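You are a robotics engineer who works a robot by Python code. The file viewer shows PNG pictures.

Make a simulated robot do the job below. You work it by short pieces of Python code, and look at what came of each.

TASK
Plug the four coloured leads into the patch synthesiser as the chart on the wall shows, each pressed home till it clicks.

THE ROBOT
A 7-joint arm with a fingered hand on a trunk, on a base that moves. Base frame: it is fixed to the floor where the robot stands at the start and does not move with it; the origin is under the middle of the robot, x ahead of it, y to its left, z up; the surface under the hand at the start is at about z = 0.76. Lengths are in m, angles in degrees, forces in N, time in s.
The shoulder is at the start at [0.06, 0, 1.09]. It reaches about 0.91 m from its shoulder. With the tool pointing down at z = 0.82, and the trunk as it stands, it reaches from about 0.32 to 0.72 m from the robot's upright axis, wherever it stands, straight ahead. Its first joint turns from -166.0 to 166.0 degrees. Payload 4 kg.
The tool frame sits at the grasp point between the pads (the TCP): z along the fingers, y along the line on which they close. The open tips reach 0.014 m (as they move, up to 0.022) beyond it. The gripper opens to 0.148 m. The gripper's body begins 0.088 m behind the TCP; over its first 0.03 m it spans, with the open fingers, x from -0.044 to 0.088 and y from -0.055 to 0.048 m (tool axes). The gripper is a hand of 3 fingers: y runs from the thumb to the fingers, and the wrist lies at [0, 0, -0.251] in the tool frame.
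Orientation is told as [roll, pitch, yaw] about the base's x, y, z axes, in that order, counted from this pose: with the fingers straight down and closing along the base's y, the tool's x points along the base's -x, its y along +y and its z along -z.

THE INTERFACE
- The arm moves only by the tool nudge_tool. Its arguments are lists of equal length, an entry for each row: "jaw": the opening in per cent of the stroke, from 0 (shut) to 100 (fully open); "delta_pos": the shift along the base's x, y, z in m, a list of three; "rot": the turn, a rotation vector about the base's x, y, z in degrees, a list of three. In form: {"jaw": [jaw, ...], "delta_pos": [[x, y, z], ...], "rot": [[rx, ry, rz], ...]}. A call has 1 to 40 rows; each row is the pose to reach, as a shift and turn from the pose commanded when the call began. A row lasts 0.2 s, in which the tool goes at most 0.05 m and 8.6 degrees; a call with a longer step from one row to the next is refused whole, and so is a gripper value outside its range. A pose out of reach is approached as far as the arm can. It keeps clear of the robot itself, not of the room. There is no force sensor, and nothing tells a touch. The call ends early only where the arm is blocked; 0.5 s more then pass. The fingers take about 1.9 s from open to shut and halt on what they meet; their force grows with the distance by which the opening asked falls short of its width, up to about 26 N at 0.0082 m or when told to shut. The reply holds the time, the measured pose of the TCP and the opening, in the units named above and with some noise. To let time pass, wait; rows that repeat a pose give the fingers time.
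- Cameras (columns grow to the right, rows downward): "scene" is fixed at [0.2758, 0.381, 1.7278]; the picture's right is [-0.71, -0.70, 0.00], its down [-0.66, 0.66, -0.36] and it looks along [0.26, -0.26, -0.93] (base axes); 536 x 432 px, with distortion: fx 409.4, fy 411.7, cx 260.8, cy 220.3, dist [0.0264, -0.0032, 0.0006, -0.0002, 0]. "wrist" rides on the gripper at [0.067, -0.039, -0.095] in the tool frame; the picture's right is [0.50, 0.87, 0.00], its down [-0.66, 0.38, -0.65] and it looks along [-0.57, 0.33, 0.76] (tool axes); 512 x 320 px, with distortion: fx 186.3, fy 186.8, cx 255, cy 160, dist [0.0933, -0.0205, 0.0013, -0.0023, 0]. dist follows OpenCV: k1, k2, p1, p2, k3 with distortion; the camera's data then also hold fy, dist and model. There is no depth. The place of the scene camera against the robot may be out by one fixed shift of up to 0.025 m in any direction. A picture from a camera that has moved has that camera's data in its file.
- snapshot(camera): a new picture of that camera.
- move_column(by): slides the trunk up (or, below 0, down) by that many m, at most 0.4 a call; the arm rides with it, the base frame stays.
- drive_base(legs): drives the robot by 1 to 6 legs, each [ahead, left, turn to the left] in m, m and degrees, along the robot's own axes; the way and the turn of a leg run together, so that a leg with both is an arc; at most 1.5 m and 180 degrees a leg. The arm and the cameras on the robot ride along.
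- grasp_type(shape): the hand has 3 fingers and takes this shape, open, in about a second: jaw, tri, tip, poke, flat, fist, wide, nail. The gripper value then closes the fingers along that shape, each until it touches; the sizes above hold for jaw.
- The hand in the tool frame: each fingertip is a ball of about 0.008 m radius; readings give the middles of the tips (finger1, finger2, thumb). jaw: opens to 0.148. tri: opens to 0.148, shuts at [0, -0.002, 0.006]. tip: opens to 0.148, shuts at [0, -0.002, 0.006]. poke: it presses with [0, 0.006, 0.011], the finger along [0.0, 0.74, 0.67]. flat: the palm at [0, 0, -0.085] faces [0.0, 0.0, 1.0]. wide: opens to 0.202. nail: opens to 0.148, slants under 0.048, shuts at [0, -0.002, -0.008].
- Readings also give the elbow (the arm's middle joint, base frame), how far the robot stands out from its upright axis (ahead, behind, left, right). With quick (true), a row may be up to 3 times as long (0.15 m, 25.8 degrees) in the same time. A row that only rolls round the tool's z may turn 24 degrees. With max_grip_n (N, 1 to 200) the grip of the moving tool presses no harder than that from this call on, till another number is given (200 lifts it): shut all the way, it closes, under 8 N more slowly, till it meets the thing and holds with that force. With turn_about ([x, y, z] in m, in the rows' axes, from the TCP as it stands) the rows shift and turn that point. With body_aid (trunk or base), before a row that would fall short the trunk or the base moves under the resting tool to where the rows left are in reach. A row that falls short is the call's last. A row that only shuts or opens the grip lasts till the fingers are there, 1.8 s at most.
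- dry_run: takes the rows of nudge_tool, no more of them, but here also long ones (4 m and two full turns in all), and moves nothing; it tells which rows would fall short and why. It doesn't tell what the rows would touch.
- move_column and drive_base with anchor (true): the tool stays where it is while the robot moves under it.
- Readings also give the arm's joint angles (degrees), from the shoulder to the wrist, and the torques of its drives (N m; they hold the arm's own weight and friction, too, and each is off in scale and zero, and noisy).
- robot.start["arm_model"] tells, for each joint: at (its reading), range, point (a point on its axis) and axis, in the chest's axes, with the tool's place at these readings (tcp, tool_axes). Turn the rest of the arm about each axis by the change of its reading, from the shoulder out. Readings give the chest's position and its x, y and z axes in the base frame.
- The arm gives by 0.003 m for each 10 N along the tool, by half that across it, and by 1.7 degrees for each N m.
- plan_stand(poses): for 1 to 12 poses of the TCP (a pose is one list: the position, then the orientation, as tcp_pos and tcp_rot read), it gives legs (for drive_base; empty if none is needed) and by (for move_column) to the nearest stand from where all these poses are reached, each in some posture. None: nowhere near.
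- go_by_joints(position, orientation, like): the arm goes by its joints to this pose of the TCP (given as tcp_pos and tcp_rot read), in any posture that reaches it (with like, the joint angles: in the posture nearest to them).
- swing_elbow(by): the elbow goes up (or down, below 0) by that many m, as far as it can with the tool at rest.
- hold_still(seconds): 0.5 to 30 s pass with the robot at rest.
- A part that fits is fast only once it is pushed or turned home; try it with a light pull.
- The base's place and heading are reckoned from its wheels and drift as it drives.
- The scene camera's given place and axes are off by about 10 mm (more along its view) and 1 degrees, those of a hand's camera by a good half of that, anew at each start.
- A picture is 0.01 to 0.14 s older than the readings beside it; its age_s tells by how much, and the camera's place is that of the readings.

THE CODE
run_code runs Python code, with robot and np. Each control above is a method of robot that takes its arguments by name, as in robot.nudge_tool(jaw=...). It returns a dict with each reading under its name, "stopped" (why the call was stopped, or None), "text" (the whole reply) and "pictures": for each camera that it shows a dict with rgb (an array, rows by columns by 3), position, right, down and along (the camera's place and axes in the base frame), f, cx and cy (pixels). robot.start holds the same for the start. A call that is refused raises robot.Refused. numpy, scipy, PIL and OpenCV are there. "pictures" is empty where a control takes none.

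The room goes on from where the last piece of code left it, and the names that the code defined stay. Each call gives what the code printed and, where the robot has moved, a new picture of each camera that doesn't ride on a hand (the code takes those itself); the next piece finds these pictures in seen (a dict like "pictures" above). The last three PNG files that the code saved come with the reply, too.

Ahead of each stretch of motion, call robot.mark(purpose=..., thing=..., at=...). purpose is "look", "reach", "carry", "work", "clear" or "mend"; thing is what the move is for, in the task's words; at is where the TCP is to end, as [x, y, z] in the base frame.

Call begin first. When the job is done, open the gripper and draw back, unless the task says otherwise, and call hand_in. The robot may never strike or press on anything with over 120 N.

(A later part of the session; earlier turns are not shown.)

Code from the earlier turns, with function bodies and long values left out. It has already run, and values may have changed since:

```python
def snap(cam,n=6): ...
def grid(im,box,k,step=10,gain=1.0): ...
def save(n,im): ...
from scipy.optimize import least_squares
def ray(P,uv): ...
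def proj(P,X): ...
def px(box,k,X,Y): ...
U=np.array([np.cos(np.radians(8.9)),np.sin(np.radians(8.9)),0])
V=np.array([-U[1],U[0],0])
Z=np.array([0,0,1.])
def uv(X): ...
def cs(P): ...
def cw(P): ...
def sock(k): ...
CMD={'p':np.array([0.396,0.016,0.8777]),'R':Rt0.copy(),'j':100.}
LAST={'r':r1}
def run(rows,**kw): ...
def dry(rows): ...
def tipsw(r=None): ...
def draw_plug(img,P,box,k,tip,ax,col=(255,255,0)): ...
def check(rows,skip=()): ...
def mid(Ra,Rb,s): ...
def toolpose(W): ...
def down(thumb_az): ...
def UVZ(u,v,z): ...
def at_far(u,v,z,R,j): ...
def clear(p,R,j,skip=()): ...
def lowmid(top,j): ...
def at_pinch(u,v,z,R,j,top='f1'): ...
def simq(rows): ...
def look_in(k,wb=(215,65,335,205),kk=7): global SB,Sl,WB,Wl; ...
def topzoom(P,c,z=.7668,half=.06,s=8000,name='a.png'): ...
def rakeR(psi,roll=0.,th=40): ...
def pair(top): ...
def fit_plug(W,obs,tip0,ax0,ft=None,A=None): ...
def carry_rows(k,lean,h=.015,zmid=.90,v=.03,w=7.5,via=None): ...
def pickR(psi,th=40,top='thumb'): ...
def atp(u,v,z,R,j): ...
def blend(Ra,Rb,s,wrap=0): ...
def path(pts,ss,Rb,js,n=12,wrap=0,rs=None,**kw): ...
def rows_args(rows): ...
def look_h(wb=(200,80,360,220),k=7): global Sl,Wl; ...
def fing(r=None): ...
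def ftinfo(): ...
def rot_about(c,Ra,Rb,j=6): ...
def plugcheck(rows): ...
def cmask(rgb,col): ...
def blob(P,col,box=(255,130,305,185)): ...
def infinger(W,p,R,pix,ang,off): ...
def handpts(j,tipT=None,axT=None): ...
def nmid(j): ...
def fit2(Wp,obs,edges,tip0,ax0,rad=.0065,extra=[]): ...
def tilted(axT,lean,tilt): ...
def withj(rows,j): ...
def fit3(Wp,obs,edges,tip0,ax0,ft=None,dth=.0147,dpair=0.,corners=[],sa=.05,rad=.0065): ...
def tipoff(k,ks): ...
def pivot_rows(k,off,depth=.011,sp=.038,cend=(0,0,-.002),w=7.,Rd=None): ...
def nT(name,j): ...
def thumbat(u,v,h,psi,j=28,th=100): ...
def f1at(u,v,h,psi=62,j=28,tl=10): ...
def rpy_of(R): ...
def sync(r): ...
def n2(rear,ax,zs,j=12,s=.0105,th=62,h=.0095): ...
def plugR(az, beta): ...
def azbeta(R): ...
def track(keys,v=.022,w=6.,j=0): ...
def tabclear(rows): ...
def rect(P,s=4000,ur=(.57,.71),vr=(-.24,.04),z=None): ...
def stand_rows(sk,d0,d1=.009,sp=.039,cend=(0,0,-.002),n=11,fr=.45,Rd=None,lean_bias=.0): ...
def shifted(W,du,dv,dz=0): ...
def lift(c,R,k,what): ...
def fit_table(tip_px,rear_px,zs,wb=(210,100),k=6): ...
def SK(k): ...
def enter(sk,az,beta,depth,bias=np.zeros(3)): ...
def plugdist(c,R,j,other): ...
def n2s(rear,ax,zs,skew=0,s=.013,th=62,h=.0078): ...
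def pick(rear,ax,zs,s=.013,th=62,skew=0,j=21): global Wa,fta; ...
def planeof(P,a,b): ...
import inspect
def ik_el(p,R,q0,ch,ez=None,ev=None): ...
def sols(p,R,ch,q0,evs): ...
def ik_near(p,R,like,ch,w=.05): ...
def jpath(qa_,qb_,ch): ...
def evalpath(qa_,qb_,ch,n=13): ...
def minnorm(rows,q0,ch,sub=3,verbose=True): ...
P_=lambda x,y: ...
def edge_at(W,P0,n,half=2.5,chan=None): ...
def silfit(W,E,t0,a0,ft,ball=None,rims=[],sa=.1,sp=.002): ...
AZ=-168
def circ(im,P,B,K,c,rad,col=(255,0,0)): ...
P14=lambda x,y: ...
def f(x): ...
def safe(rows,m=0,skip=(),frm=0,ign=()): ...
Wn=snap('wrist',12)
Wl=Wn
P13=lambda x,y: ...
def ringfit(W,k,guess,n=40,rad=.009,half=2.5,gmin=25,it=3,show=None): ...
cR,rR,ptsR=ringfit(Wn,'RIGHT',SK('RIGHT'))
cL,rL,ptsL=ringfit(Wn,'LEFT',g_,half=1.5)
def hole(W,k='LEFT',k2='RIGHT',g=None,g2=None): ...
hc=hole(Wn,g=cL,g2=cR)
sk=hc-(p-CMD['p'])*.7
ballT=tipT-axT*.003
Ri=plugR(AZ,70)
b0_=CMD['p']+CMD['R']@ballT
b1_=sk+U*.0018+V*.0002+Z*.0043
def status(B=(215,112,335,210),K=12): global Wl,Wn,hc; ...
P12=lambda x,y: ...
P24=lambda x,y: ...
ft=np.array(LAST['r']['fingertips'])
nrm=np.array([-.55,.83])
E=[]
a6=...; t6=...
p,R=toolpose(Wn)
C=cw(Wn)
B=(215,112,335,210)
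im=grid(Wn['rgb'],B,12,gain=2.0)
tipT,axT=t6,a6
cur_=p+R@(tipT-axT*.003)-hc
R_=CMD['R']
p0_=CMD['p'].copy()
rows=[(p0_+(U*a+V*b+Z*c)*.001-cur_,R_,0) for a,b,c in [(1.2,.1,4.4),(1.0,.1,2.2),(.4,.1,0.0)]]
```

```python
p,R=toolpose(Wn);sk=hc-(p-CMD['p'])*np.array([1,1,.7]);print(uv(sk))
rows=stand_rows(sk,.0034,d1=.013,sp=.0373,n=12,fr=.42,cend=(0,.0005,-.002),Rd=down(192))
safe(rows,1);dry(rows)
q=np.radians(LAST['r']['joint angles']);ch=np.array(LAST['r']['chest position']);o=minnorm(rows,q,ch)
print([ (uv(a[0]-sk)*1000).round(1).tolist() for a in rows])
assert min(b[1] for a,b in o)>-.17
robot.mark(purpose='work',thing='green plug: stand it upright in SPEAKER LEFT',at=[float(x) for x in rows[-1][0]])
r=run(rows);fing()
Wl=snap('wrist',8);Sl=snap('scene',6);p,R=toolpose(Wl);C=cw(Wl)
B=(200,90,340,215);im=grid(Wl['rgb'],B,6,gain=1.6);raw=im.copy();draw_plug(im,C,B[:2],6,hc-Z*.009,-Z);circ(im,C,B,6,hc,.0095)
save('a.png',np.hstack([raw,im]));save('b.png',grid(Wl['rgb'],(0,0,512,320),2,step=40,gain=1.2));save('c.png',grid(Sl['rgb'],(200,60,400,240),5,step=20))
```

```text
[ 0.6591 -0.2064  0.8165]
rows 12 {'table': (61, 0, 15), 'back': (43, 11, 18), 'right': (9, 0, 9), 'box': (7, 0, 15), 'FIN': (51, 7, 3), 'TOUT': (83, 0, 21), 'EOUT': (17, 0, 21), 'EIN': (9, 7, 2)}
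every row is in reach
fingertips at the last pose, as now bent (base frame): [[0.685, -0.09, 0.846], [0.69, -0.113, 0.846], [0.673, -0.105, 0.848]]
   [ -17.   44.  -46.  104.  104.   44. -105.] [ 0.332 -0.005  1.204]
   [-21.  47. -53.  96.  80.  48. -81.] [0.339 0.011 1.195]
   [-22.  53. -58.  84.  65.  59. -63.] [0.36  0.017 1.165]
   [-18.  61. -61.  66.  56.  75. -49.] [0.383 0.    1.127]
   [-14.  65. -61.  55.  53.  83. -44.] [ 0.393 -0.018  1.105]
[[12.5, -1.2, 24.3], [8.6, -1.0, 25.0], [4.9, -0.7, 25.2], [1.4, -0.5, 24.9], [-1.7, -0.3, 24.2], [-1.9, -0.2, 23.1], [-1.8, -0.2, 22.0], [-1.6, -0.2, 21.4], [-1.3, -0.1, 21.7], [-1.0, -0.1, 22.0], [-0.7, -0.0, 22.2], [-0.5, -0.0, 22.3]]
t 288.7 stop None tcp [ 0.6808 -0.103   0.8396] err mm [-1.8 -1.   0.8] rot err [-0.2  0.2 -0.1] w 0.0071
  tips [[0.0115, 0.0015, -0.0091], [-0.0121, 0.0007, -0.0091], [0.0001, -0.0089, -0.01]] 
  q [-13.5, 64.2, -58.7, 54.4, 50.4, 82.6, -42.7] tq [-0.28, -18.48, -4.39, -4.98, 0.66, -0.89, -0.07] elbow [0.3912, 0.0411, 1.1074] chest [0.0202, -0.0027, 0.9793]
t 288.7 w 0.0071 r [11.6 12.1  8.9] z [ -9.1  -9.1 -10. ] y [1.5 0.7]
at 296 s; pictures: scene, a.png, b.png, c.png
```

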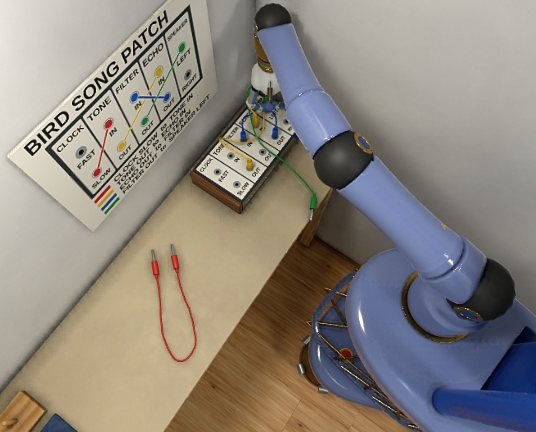

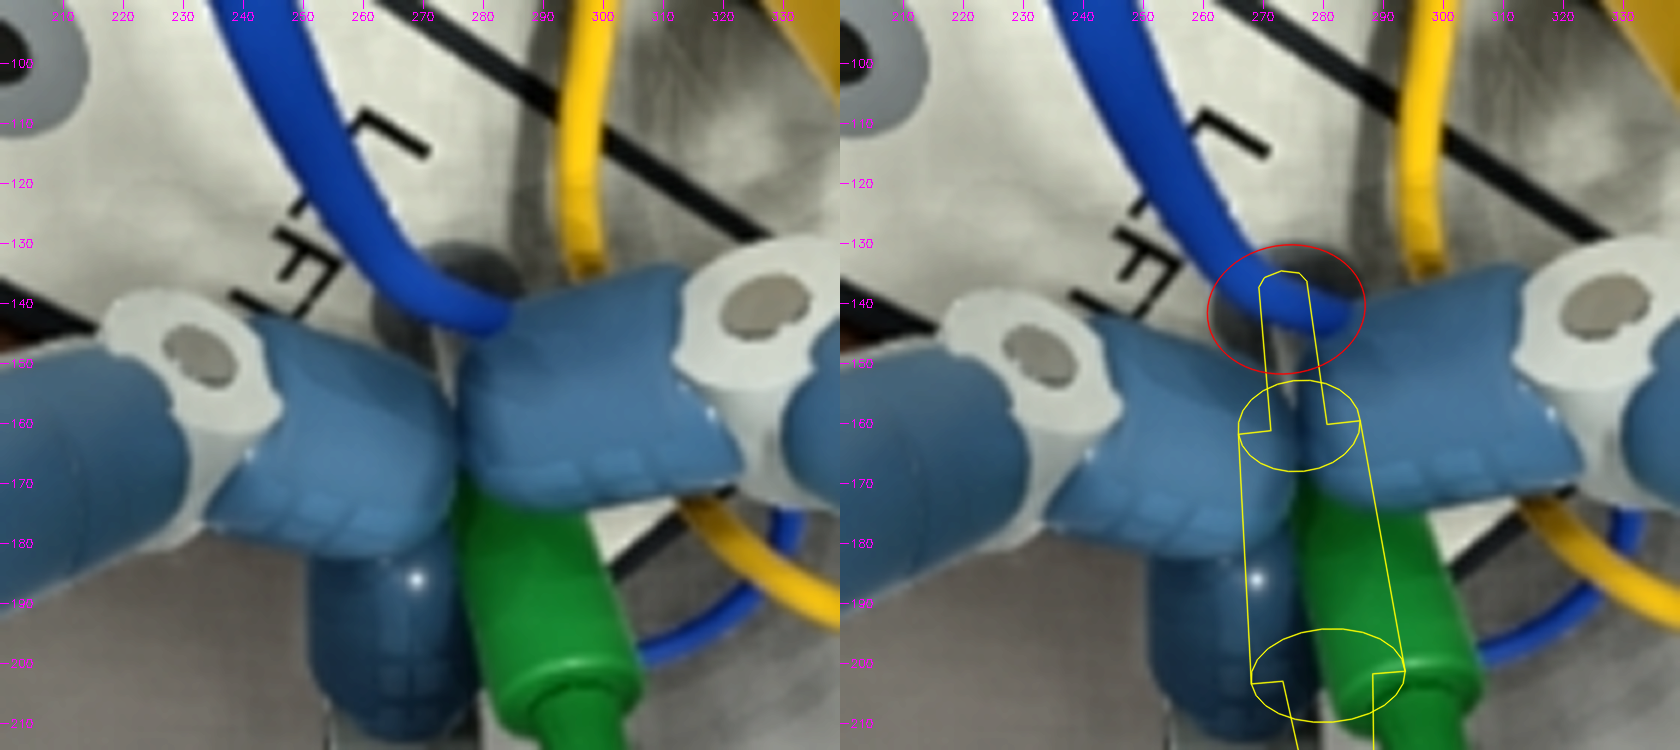

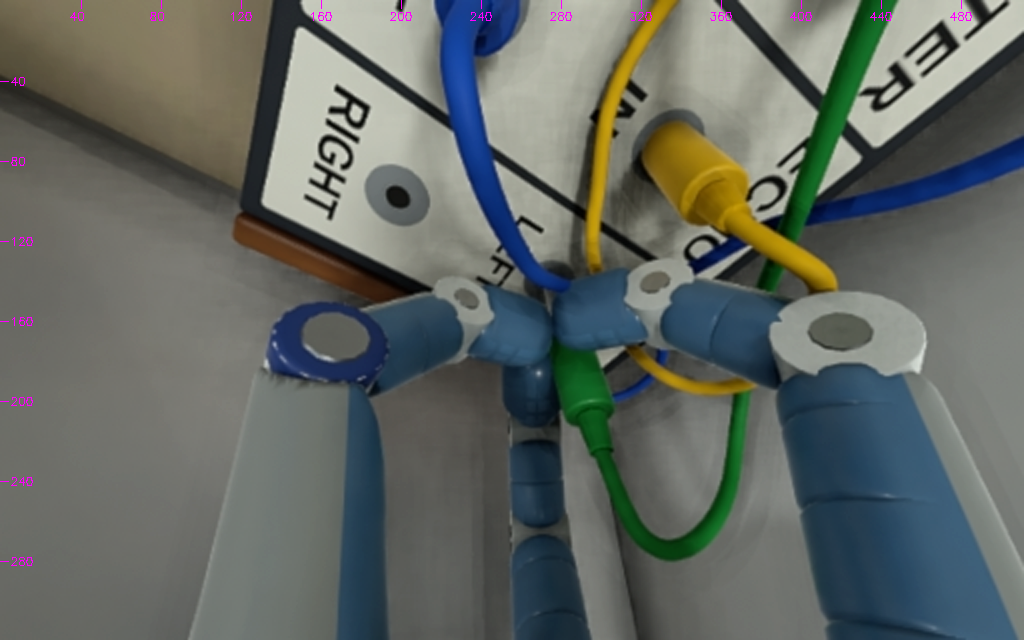

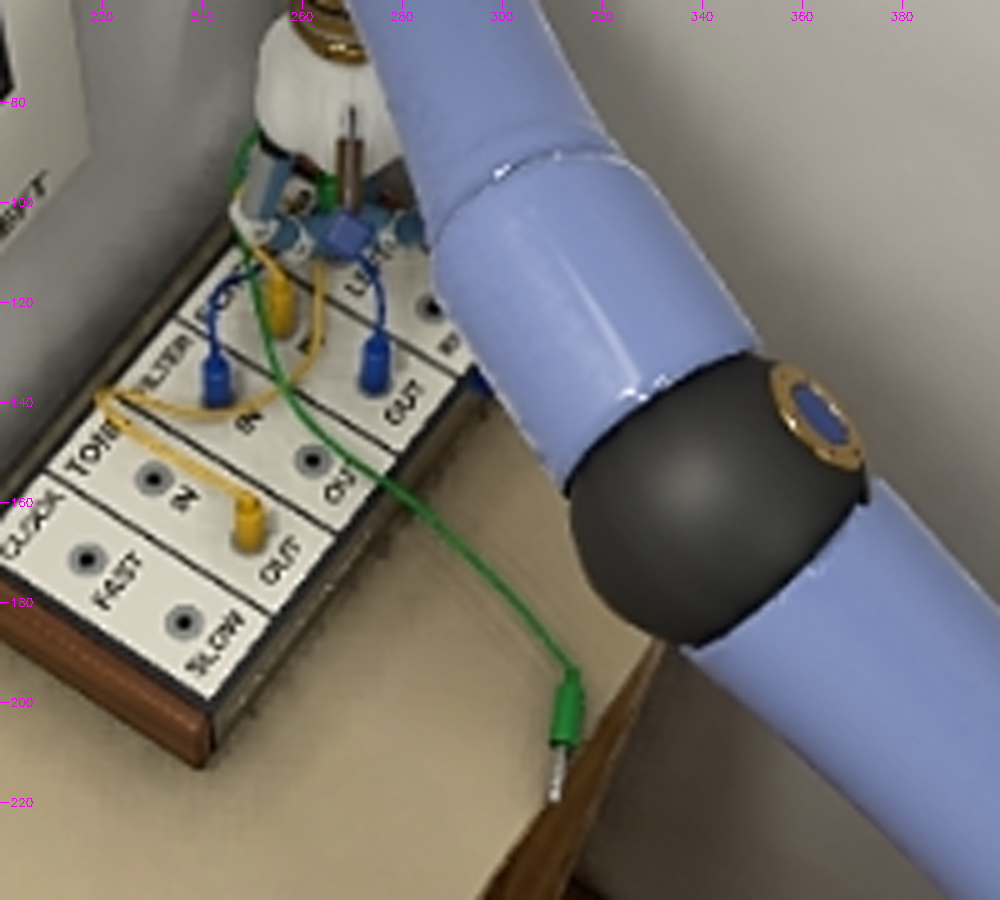

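```python
Wl=snap('wrist',10);p,R=toolpose(Wl);C=cw(Wl)
cR2,rR2,_=ringfit(Wl,'RIGHT',SK('RIGHT'),rad=.0096)
B=(255,125,325,240);save('a.png',grid(Wl['rgb'],B,10,gain=1.7))
print('pic-cmd',(uv(p-CMD['p'])*1000).round(1),uv(hc),uv(p));print(uv(tipsw()).round(4))
```

```text
RIGHT n 40 centre uv [ 0.6017 -0.2075  0.8149] r 9.5 rms 0.2
pic-cmd [-1.9 -1.5 -0.3] [ 0.659  -0.2075  0.8156] [ 0.6567 -0.2079  0.8385]
[[ 0.6576 -0.1955  0.8487]
 [ 0.658  -0.2191  0.8487]
 [ 0.6478 -0.2074  0.8496]]
at 302 s; pictures: a.png
```

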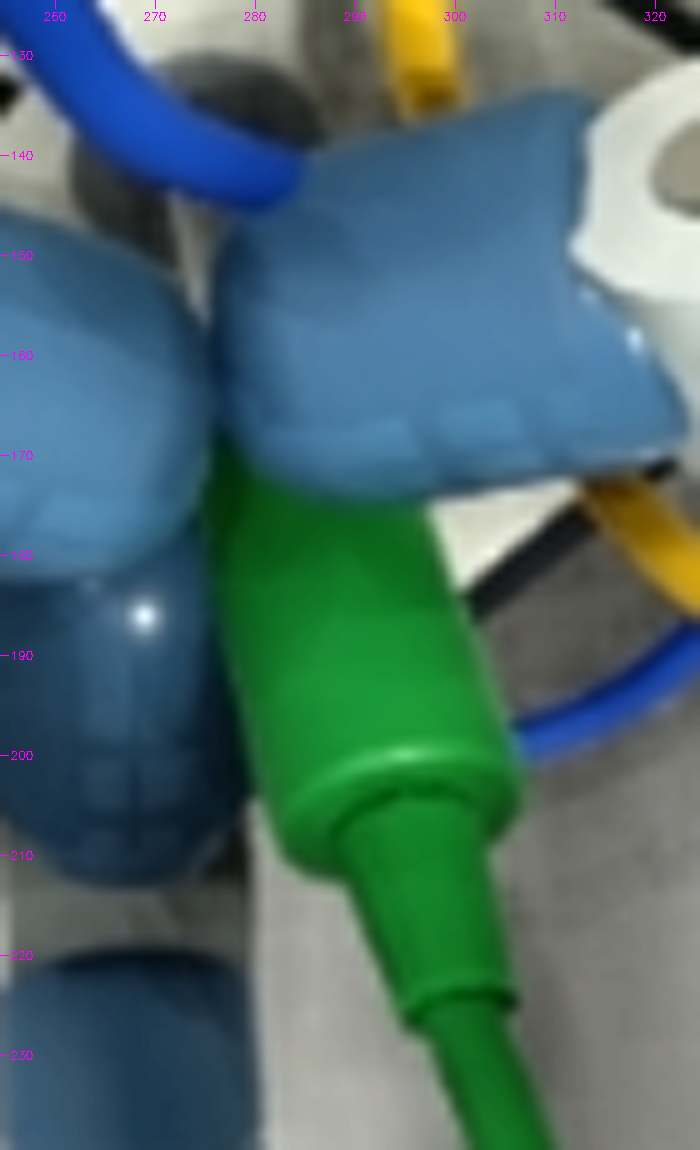

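```python
P10=lambda x,y:px(B[:2],10,x,y)
def fit_hole(W,h,obs,edges,d0=.009):
    C=cw(W);o_=C['position'];rays=[ray(C,np.array(e,float))[0] for e in edges]
    def unp(x):
        a=U*x[0]+V*x[1]-Z;a/=np.linalg.norm(a);return h+U*x[3]+V*x[4]+a*x[2],a
    def f(x):
        t,a=unp(x);r=[(proj(C,t-a*s)[0]-u_)/sg for u_,s,sg in obs]
        for d_ in rays:
            n=np.cross(d_,a);n/=np.linalg.norm(n);r.append([(abs((o_-t)@n)-.0065)/.00015])
        return np.concatenate(r+[x[3:5]/.0005,x[:2]/.15])
    o=least_squares(f,[-.1,0,d0,0,0],x_scale=[.01,.01,.001,.001,.001]);x=o.x;sd=np.sqrt(np.diag(np.linalg.inv(o.jac.T@o.jac)))
    print('top leans toward (u,v) deg',np.degrees(-x[:2]).round(1),'+-',np.degrees(sd[:2]).round(1),'depth mm',round(x[2]*1000,1),'+-',round(sd[2]*1000,1),'res',o.fun.round(1));return unp(x)
h_=cR2+U*.058
tW,aW=fit_hole(Wl,h_,[(P10(403,815),.062,.6),(P10(460,1012),.072,.6)],[P10(431,510),P10(490,680),P10(213,560),P10(256,760)])
ftw=p+np.array(LAST['r']['fingertips'])@R.T
print('tips s',((tW-ftw)@aW*1000).round(1),'dist',(np.linalg.norm(np.cross(ftw-tW,aW),axis=1)*1000).round(1))
print('axis at finger height',uv(tW-aW*((tW-ftw[0])@aW)),uv(ftw).round(4))
```

```text
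top leans toward (u,v) deg [6.1 2. ] +- [1.1 1. ] depth mm 6.7 +- 0.8 res [ 0.1  0.9  0.  -0.8  0.5 -0.5 -1.1  0.6  1.   1.2 -0.7 -0.2]
tips s [39.3 38.6 38.8] dist [11.2 15.2 16. ]
axis at finger height [ 0.6636 -0.2058  0.8472] [[ 0.6576 -0.1963  0.8475]
 [ 0.658  -0.2199  0.8476]
 [ 0.6478 -0.2082  0.8485]]
at 302 s; pictures: none, as the robot has not moved
```

```python
p0_=CMD['p'].copy();R_=CMD['R']
rows=[(p0_-U*.002-V*.0003-Z*.0005,R_,0),(p0_-U*.003-V*.0005-Z*.0025,R_,0),(p0_-U*.003-V*.0005-Z*.005,R_,0)]
safe(rows,3)
robot.mark(purpose='work',thing='green plug into SPEAKER LEFT',at=[float(x) for x in rows[-1][0]])
r=run(rows);fing()
Wl=snap('wrist',6);p,R=toolpose(Wl)
cR2,rR2,_=ringfit(Wl,'RIGHT',SK('RIGHT'),rad=.0096)
B=(255,125,325,240);save('a.png',grid(Wl['rgb'],B,10,gain=1.7));save('b.png',grid(Wl['rgb'],(0,0,512,320),2,step=40,gain=1.2))
print('pic-cmd',(uv(p-CMD['p'])*1000).round(1),uv(p))
```

```text
rows 3 {'table': (72, 2, 0), 'back': (45, 0, 18), 'right': (13, 1, 9), 'box': (18, 2, 0), 'FIN': (50, 2, 3), 'TOUT': (98, 2, 21), 'EOUT': (45, 2, 14), 'EIN': (9, 2, 2)}
t 304.0 stop None tcp [ 0.6795 -0.1049  0.8365] err mm [-0.2 -1.9  2.7] rot err [-0.2  0.1 -0.2] w 0.0059
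  tips [[0.0105, 0.0011, -0.0099], [-0.0102, 0.002, -0.0097], [0.0001, -0.0089, -0.01]] 
  q [-13.8, 63.9, -58.5, 55.8, 50.5, 81.9, -43.3] tq [-0.84, -16.46, -3.56, -3.35, 0.33, -0.66, -0.14] elbow [0.3906, 0.043, 1.1106] chest [0.02, -0.0027, 0.9794]
t 304.0 w 0.0059 r [10.6 10.4  8.9] z [ -9.9  -9.7 -10. ] y [1.1 2. ]
RIGHT n 40 centre uv [ 0.6011 -0.2089  0.8149] r 9.6 rms 0.2
pic-cmd [-2.3 -2.2  2.9] [ 0.6533 -0.2091  0.8367]
at 304 s; pictures: scene, a.png, b.png
```

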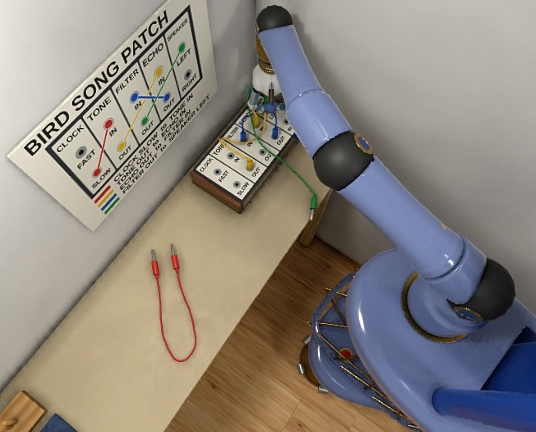

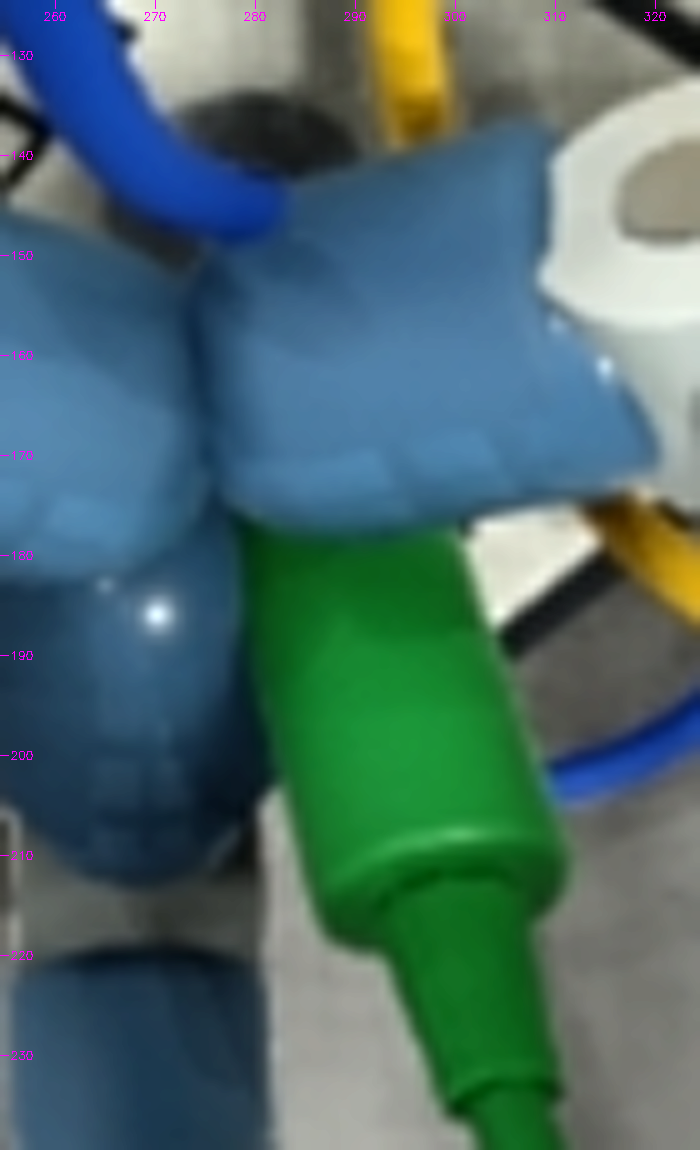

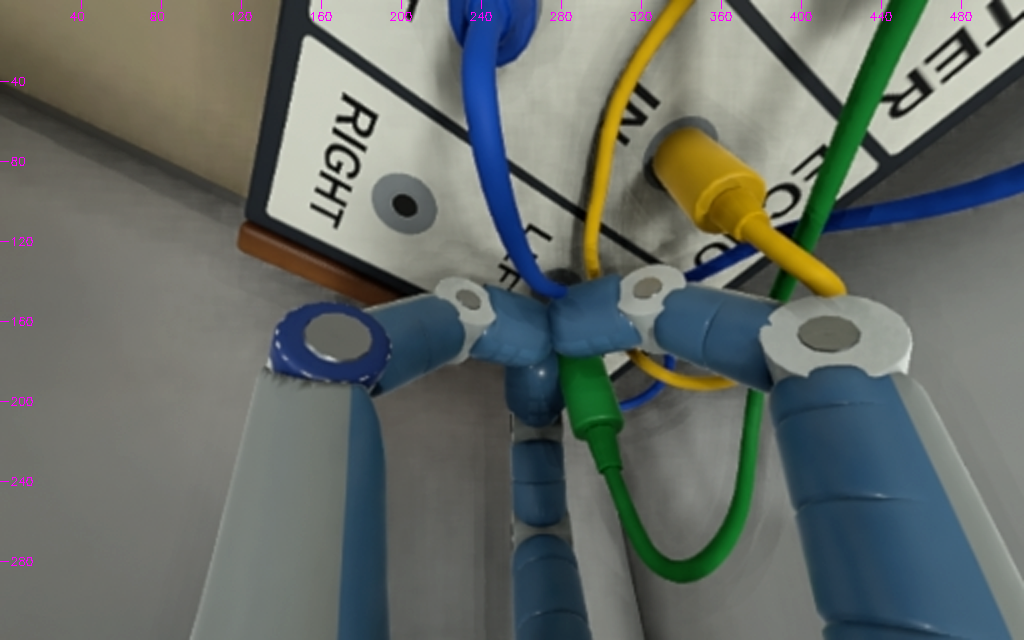

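```python
h_=cR2+U*.058
tW,aW=fit_hole(Wl,h_,[(P10(447,888),.062,.6),(P10(505,1102),.072,.6)],[P10(468,545),P10(530,720),P10(243,600),P10(292,820)])
ftw=p+np.array(LAST['r']['fingertips'])@R.T
print('tips s',((tW-ftw)@aW*1000).round(1),'dist',(np.linalg.norm(np.cross(ftw-tW,aW),axis=1)*1000).round(1))
print('axis at finger height',uv(tW-aW*((tW-ftw[0])@aW)),uv(ftw).round(4),'hole',uv(h_))
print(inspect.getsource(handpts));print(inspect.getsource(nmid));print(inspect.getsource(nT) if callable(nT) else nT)
for j in (0,8,11.5,14,17,21): print(j,handpts(j)[[0,3,12]].round(4).tolist())
```

```text
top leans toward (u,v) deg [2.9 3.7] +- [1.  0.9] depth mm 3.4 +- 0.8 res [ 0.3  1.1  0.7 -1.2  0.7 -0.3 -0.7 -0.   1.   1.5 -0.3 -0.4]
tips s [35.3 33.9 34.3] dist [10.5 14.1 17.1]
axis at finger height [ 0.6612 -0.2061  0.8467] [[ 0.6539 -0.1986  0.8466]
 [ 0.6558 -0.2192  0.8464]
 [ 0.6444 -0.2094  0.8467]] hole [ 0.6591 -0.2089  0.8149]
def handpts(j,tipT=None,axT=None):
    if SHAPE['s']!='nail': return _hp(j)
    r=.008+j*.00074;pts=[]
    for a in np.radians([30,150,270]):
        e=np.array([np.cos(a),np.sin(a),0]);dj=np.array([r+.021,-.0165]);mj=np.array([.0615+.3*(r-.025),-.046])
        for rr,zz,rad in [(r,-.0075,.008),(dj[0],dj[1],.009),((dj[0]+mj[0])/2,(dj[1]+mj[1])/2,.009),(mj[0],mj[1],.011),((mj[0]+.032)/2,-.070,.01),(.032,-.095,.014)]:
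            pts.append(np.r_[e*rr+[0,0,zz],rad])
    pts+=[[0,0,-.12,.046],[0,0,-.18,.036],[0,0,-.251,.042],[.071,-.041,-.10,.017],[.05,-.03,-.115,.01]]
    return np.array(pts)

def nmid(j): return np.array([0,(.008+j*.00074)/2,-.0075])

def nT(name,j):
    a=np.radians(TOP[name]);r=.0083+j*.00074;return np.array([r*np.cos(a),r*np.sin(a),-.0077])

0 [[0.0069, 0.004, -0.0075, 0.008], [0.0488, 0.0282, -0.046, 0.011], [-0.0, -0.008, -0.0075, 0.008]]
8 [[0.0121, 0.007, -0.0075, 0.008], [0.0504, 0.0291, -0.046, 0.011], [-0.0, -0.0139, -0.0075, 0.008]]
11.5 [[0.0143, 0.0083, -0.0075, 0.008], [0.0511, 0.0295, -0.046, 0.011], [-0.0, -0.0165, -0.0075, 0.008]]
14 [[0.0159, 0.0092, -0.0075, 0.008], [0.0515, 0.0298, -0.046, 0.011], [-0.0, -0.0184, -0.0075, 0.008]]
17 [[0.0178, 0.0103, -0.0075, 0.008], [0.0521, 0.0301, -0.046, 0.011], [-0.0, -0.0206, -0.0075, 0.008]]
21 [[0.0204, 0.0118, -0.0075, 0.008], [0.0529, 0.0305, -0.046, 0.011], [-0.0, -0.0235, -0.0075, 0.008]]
at 304 s; pictures: none, as the robot has not moved
```

```python
Wl=snap('wrist',10);Sl=snap('scene',8);p,R=toolpose(Wl);C=cw(Wl)
cR2,rR2,_=ringfit(Wl,'RIGHT',SK('RIGHT'),rad=.0096);print(uv(p))
ft=np.array(LAST['r']['fingertips'])
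nrm=np.array([.95,-.31]);E=[]
for (x,y),r0,sl,s0 in [((478,570),.0065,0,0),((490,600),.0065,0,0),((520,690),.0065,0,0),((533,730),.0065,0,0),((292,820),.0065,0,0),((303,860),.0065,0,0),((245,620),.0065,0,0)]:
    e,g=edge_at(Wl,P10(x,y),nrm,half=1.75);print(np.round(e-P10(x,y),2),round(g));E.append((e,r0,sl,s0))
def fit_hole2(W,h,obs,edges,ft,sym=.0005,d0=.007):
    C=cw(W);p,R=toolpose(W);o_=C['position'];rays=[ray(C,np.array(e,float))[0] for e in edges];ftw=p+ft@R.T
    def unp(x):
        a=U*x[0]+V*x[1]-Z;a/=np.linalg.norm(a);return h+U*x[3]+V*x[4]+a*x[2],a
    def f(x):
        t,a=unp(x);r=[(proj(C,t-a*s)[0]-u_)/sg for u_,s,sg in obs]
        for d_ in rays:
            n=np.cross(d_,a);n/=np.linalg.norm(n);r.append([(abs((o_-t)@n)-.0065-x[5])/.00015])
        d=np.linalg.norm(np.cross(ftw-t,a),axis=1)
        return np.concatenate(r+[x[3:5]/.0005,x[:2]/.15,[x[5]/.0002,(d[0]-d[1])/sym]])
    o=least_squares(f,[-.1,0,d0,0,0,0],x_scale=[.01,.01,.001,.001,.001,.001]);x=o.x;sd=np.sqrt(np.diag(np.linalg.inv(o.jac.T@o.jac)));t,a=unp(x)
    print('top leans (u,v)',np.degrees(-x[:2]).round(1),'+-',np.degrees(sd[:2]).round(1),'depth',round(x[2]*1000,1),'+-',round(sd[2]*1000,1),'res',o.fun.round(1))
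    print('  tips s',((t-ftw)@a*1000).round(1),'dist',(np.linalg.norm(np.cross(ftw-t,a),axis=1)*1000).round(1),'axis-tcp',(uv(t-a*((t-ftw[0])@a)-p)*1000).round(1));return t,a
h_=cR2+U*.058
for sym in (.01,.0005): tW,aW=fit_hole2(Wl,h_,[(P10(447,888),.062,.6),(P10(505,1102),.072,.6)],[e[0] for e in E],ft,sym)
im=grid(Wl['rgb'],B,10,gain=1.7);raw=im.copy();draw_plug(im,C,B[:2],10,tW,aW);circ(im,C,B,10,h_,.0095);save('a.png',np.hstack([raw,im]))
im=grid(Sl['rgb'],(240,75,310,135),14,step=10,gain=1.2);draw_plug(im,cs(Sl),(240,75),14,tW-h_+sock('LEFT'),aW);save('b.png',im)
```

```text
RIGHT n 40 centre uv [ 0.6011 -0.2089  0.8149] r 9.6 rms 0.1
[ 0.6533 -0.2091  0.8367]
[-0.64  0.21] 90
[-0.88  0.29] 95
[-1.13  0.37] 26
[-1.26  0.41] 26
[-0.23  0.08] 64
[-0.31  0.1 ] 66
[-0.43  0.14] 25
top leans (u,v) [5.1 2.1] +- [2.3 1.9] depth 4.9 +- 1.6 res [-0.6  1.5 -0.3 -1.   1.6  1.  -0.9 -1.8 -0.1 -0.3  0.5  0.3  0.8 -0.6 -0.2  0.1 -0.1]
  tips s [36.3 35.6 35.2] dist [12.  13.4 17.8] axis-tcp [8.8 1.8 9.5]
top leans (u,v) [6.6 0.8] +- [0.9 0.9] depth 5.9 +- 0.5 res [-0.6  1.7 -0.4 -1.1  1.6  1.  -0.8 -1.7  0.  -0.1  0.5  0.4  0.8 -0.8 -0.1  0.6 -0.2]
  tips s [37.  36.7 35.9] dist [13.1 13.2 18.6] axis-tcp [9.6 1.1 9. ]
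at 304 s; pictures: a.png, b.png
```

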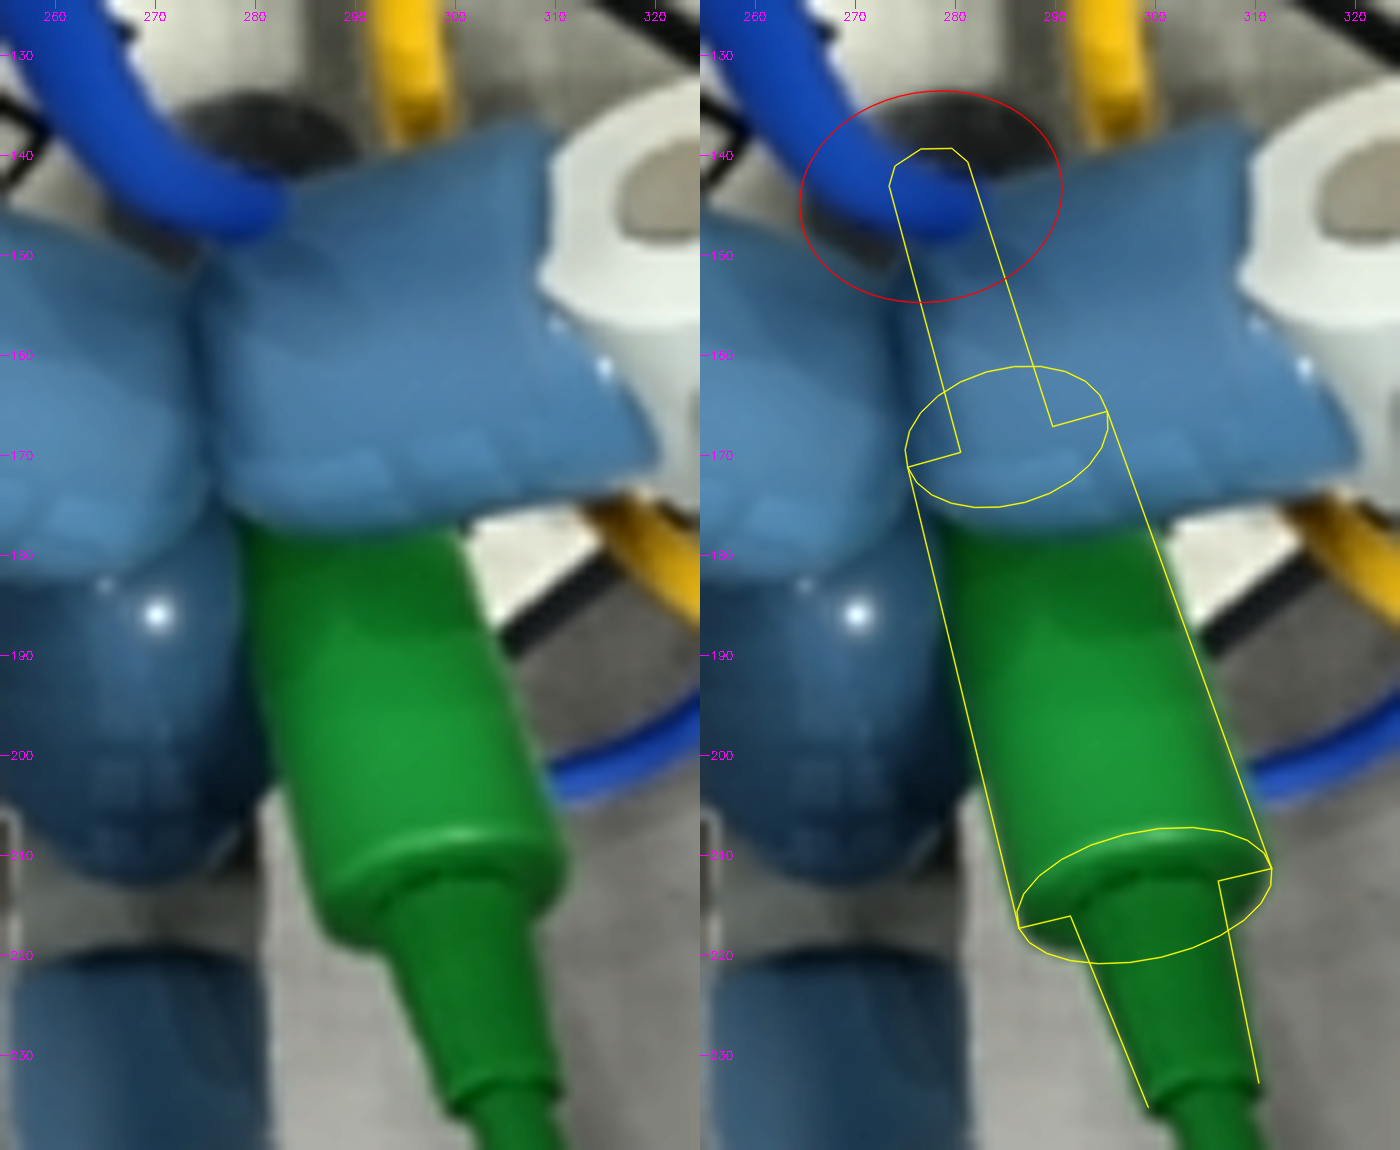

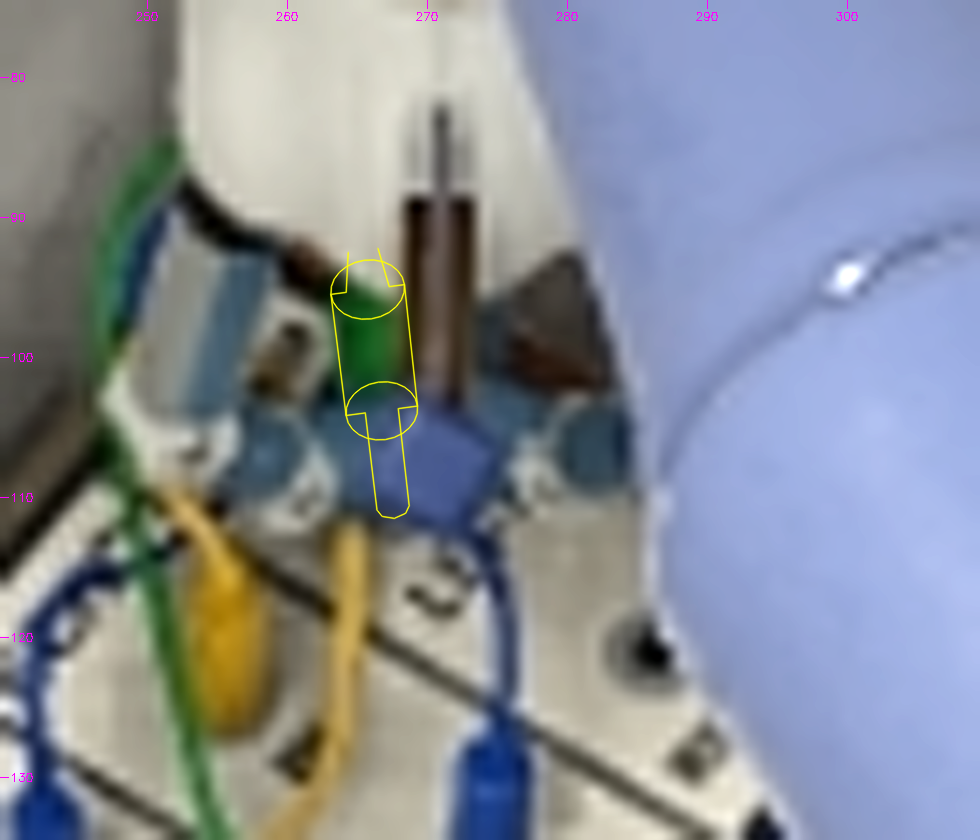

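```python
R_=CMD['R'];p0_=CMD['p'].copy()
tg=h_+U*.0062+V*.0015;tg[2]=.8470
print((uv(tg-p0_)*1000).round(1))
rows=[(p0_+Z*.0015,R_,9),(p0_+Z*.003+U*.001,R_,14),(p0_+(tg-p0_)*.55,R_,14),(tg,R_,14)]
safe(rows,3)
robot.mark(purpose='mend',thing='green plug: centre the grip on its handle',at=[float(x) for x in tg])
r=run(rows);fing()
Wl=snap('wrist',6);p,R=toolpose(Wl)
cR2,rR2,_=ringfit(Wl,'RIGHT',SK('RIGHT'),rad=.0096);h_=cR2+U*.058
B=(245,110,325,225);im=grid(Wl['rgb'],B,10,gain=1.7);raw=im.copy();draw_plug(im,cw(Wl),B[:2],10,h_+aW*.006,aW);save('a.png',np.hstack([raw,im]));save('b.png',grid(Wl['rgb'],(0,0,512,320),2,step=40,gain=1.2))
print('pic-cmd',(uv(p-CMD['p'])*1000).round(1),uv(p))
```

```text
[ 9.8 -0.5 13.2]
rows 4 {'table': (74, 0, 0), 'back': (37, 3, 18), 'right': (10, 3, 9), 'box': (19, 0, 0), 'FIN': (49, 0, 3), 'TOUT': (99, 0, 21), 'EOUT': (44, 0, 14), 'EIN': (8, 0, 2)}
t 305.4 stop None tcp [ 0.6906 -0.1037  0.8471] err mm [ 1.2 -1.8  0.1] rot err [-0.2  0.1 -0. ] w 0.0224
  tips [[0.0181, 0.0109, -0.0081], [-0.0166, 0.0084, -0.0078], [-0.0005, -0.0194, -0.009]] 
  q [-11.7, 64.8, -58.0, 50.0, 50.3, 84.6, -41.0] tq [0.03, -20.39, -4.61, -4.34, 0.2, -0.1, -0.06] elbow [0.3944, 0.0308, 1.1057] chest [0.0206, -0.0028, 0.9793]
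t 305.4 w 0.0224 r [21.1 18.6 19.4] z [-8.1 -7.8 -9. ] y [10.9  8.4]
RIGHT n 40 centre uv [ 0.6019 -0.207   0.8149] r 9.53 rms 0.1
pic-cmd [-0.3 -0.6 -1. ] [ 0.6651 -0.208   0.846 ]
at 305 s; pictures: scene, a.png, b.png
```

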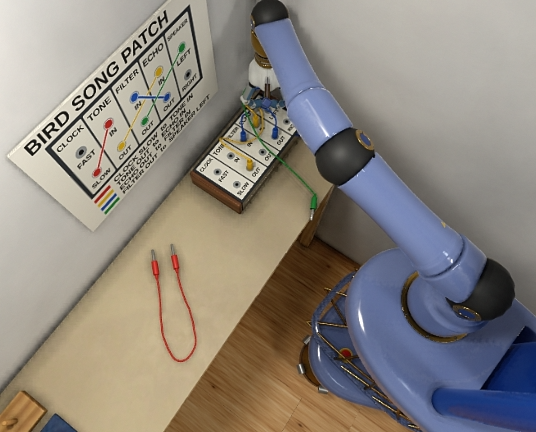

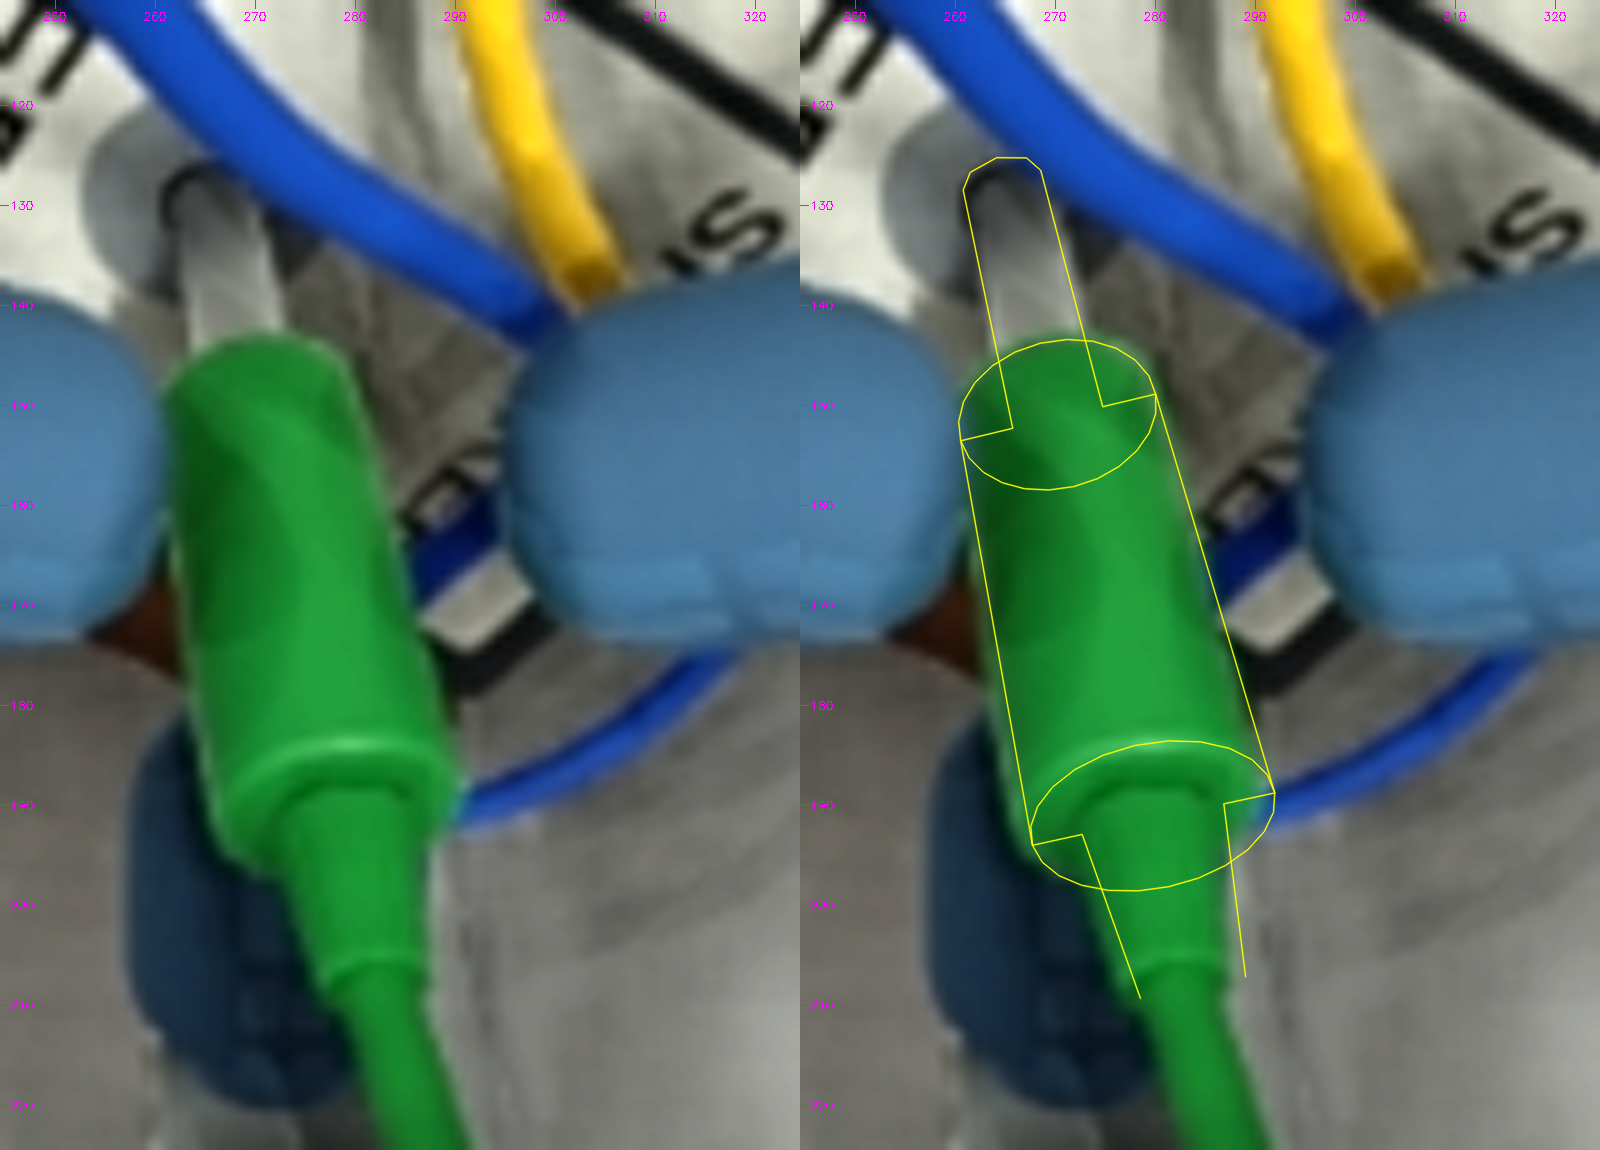

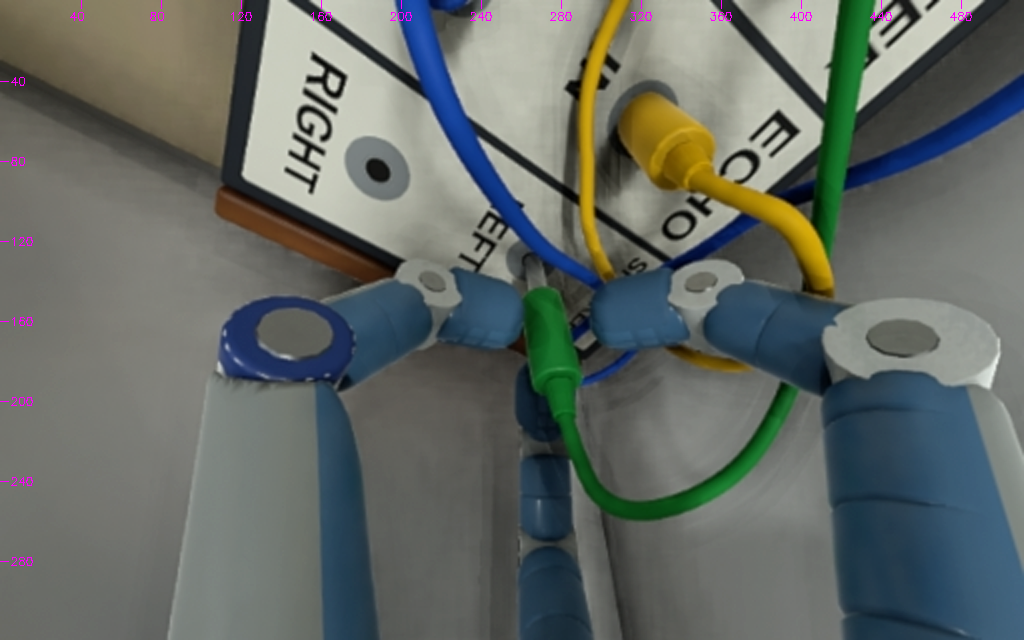

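```python
R_=CMD['R'];p0_=CMD['p']-U*.001+V*.0005
robot.mark(purpose='work',thing='green plug: press home in SPEAKER LEFT',at=[float(x) for x in h_+Z*.008])
r=run([(p0_,R_,0)],max_grip_n=20);fing()
ft=np.array(r['fingertips']);rr_=np.hypot(ft[:,0],ft[:,1])
assert rr_.min()>.0105 and ft[:2,1].min()>.003
c0=h_+U*.0005+V*.0008
rows=[(np.r_[(p0_[:2]*.4+c0[:2]*.6),.8462],R_,0)]+[(np.r_[c0[:2],z_],R_,0) for z_ in (.8445,.840,.834,.828,.822,.817,.8145)]
check(rows)
r=run(rows);fing()
Wl=snap('wrist',6);p,R=toolpose(Wl)
cR2,rR2,_=ringfit(Wl,'RIGHT',SK('RIGHT'),rad=.0096);h_=cR2+U*.058
B=(240,120,325,225);im=grid(Wl['rgb'],B,9,gain=1.7);raw=im.copy();draw_plug(im,cw(Wl),B[:2],9,h_-Z*.030,-Z);circ(im,cw(Wl),B,9,h_,.0095);save('a.png',np.hstack([raw,im]));save('b.png',grid(Wl['rgb'],(0,0,512,320),2,step=40,gain=1.2))
print('pic-cmd',(uv(p-CMD['p'])*1000).round(1),uv(p))
```

```text
t 306.1 stop None tcp [ 0.6899 -0.1019  0.8468] err mm [ 1.5 -0.3 -0.2] rot err [-0.2 -0.  -0. ] w 0.0091
  tips [[0.0116, 0.0075, -0.0068], [-0.0121, 0.0064, -0.0069], [0.0001, -0.014, -0.0074]] 
  q [-11.9, 64.6, -58.0, 50.4, 50.3, 84.4, -41.2] tq [-0.14, -19.37, -4.62, -4.2, 0.12, 0.05, -0.03] elbow [0.3955, 0.0348, 1.105] chest [0.0205, -0.0028, 0.9793]
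t 306.1 w 0.0091 r [13.8 13.7 14. ] z [-6.8 -6.9 -7.4] y [7.5 6.4]
rows 8 {'table': (53, 7, 0), 'back': (40, 0, 18), 'right': (13, 0, 9), 'box': (-1, 7, 0), 'FIN': (48, 7, 3), 'TOUT': (87, 7, 21), 'EOUT': (34, 7, 21), 'EIN': (9, 7, 3)}
t 308.0 stop None tcp [ 0.6842 -0.1021  0.8235] err mm [-0.1 -0.6  9. ] rot err [-0.2 -0.5 -0.1] w 0.0097
  tips [[0.0106, 0.0077, -0.0091], [-0.0106, 0.0062, -0.0088], [-0.0008, -0.0122, -0.0082]] 
  q [-13.6, 65.7, -58.8, 54.8, 52.1, 81.1, -43.4] tq [0.23, -7.58, -0.69, 0.57, -0.2, -0.07, -0.18] elbow [0.3947, 0.039, 1.099] chest [0.0193, -0.002, 0.9774]
t 308.0 w 0.0097 r [13.1 12.3 12.2] z [-9.1 -8.8 -8.2] y [7.7 6.2]
RIGHT n 40 centre uv [ 0.6016 -0.2083  0.8149] r 9.57 rms 0.1
pic-cmd [-0.6 -1.7  8.5] [ 0.6597 -0.2079  0.823 ]
at 308 s; pictures: scene, a.png, b.png
```

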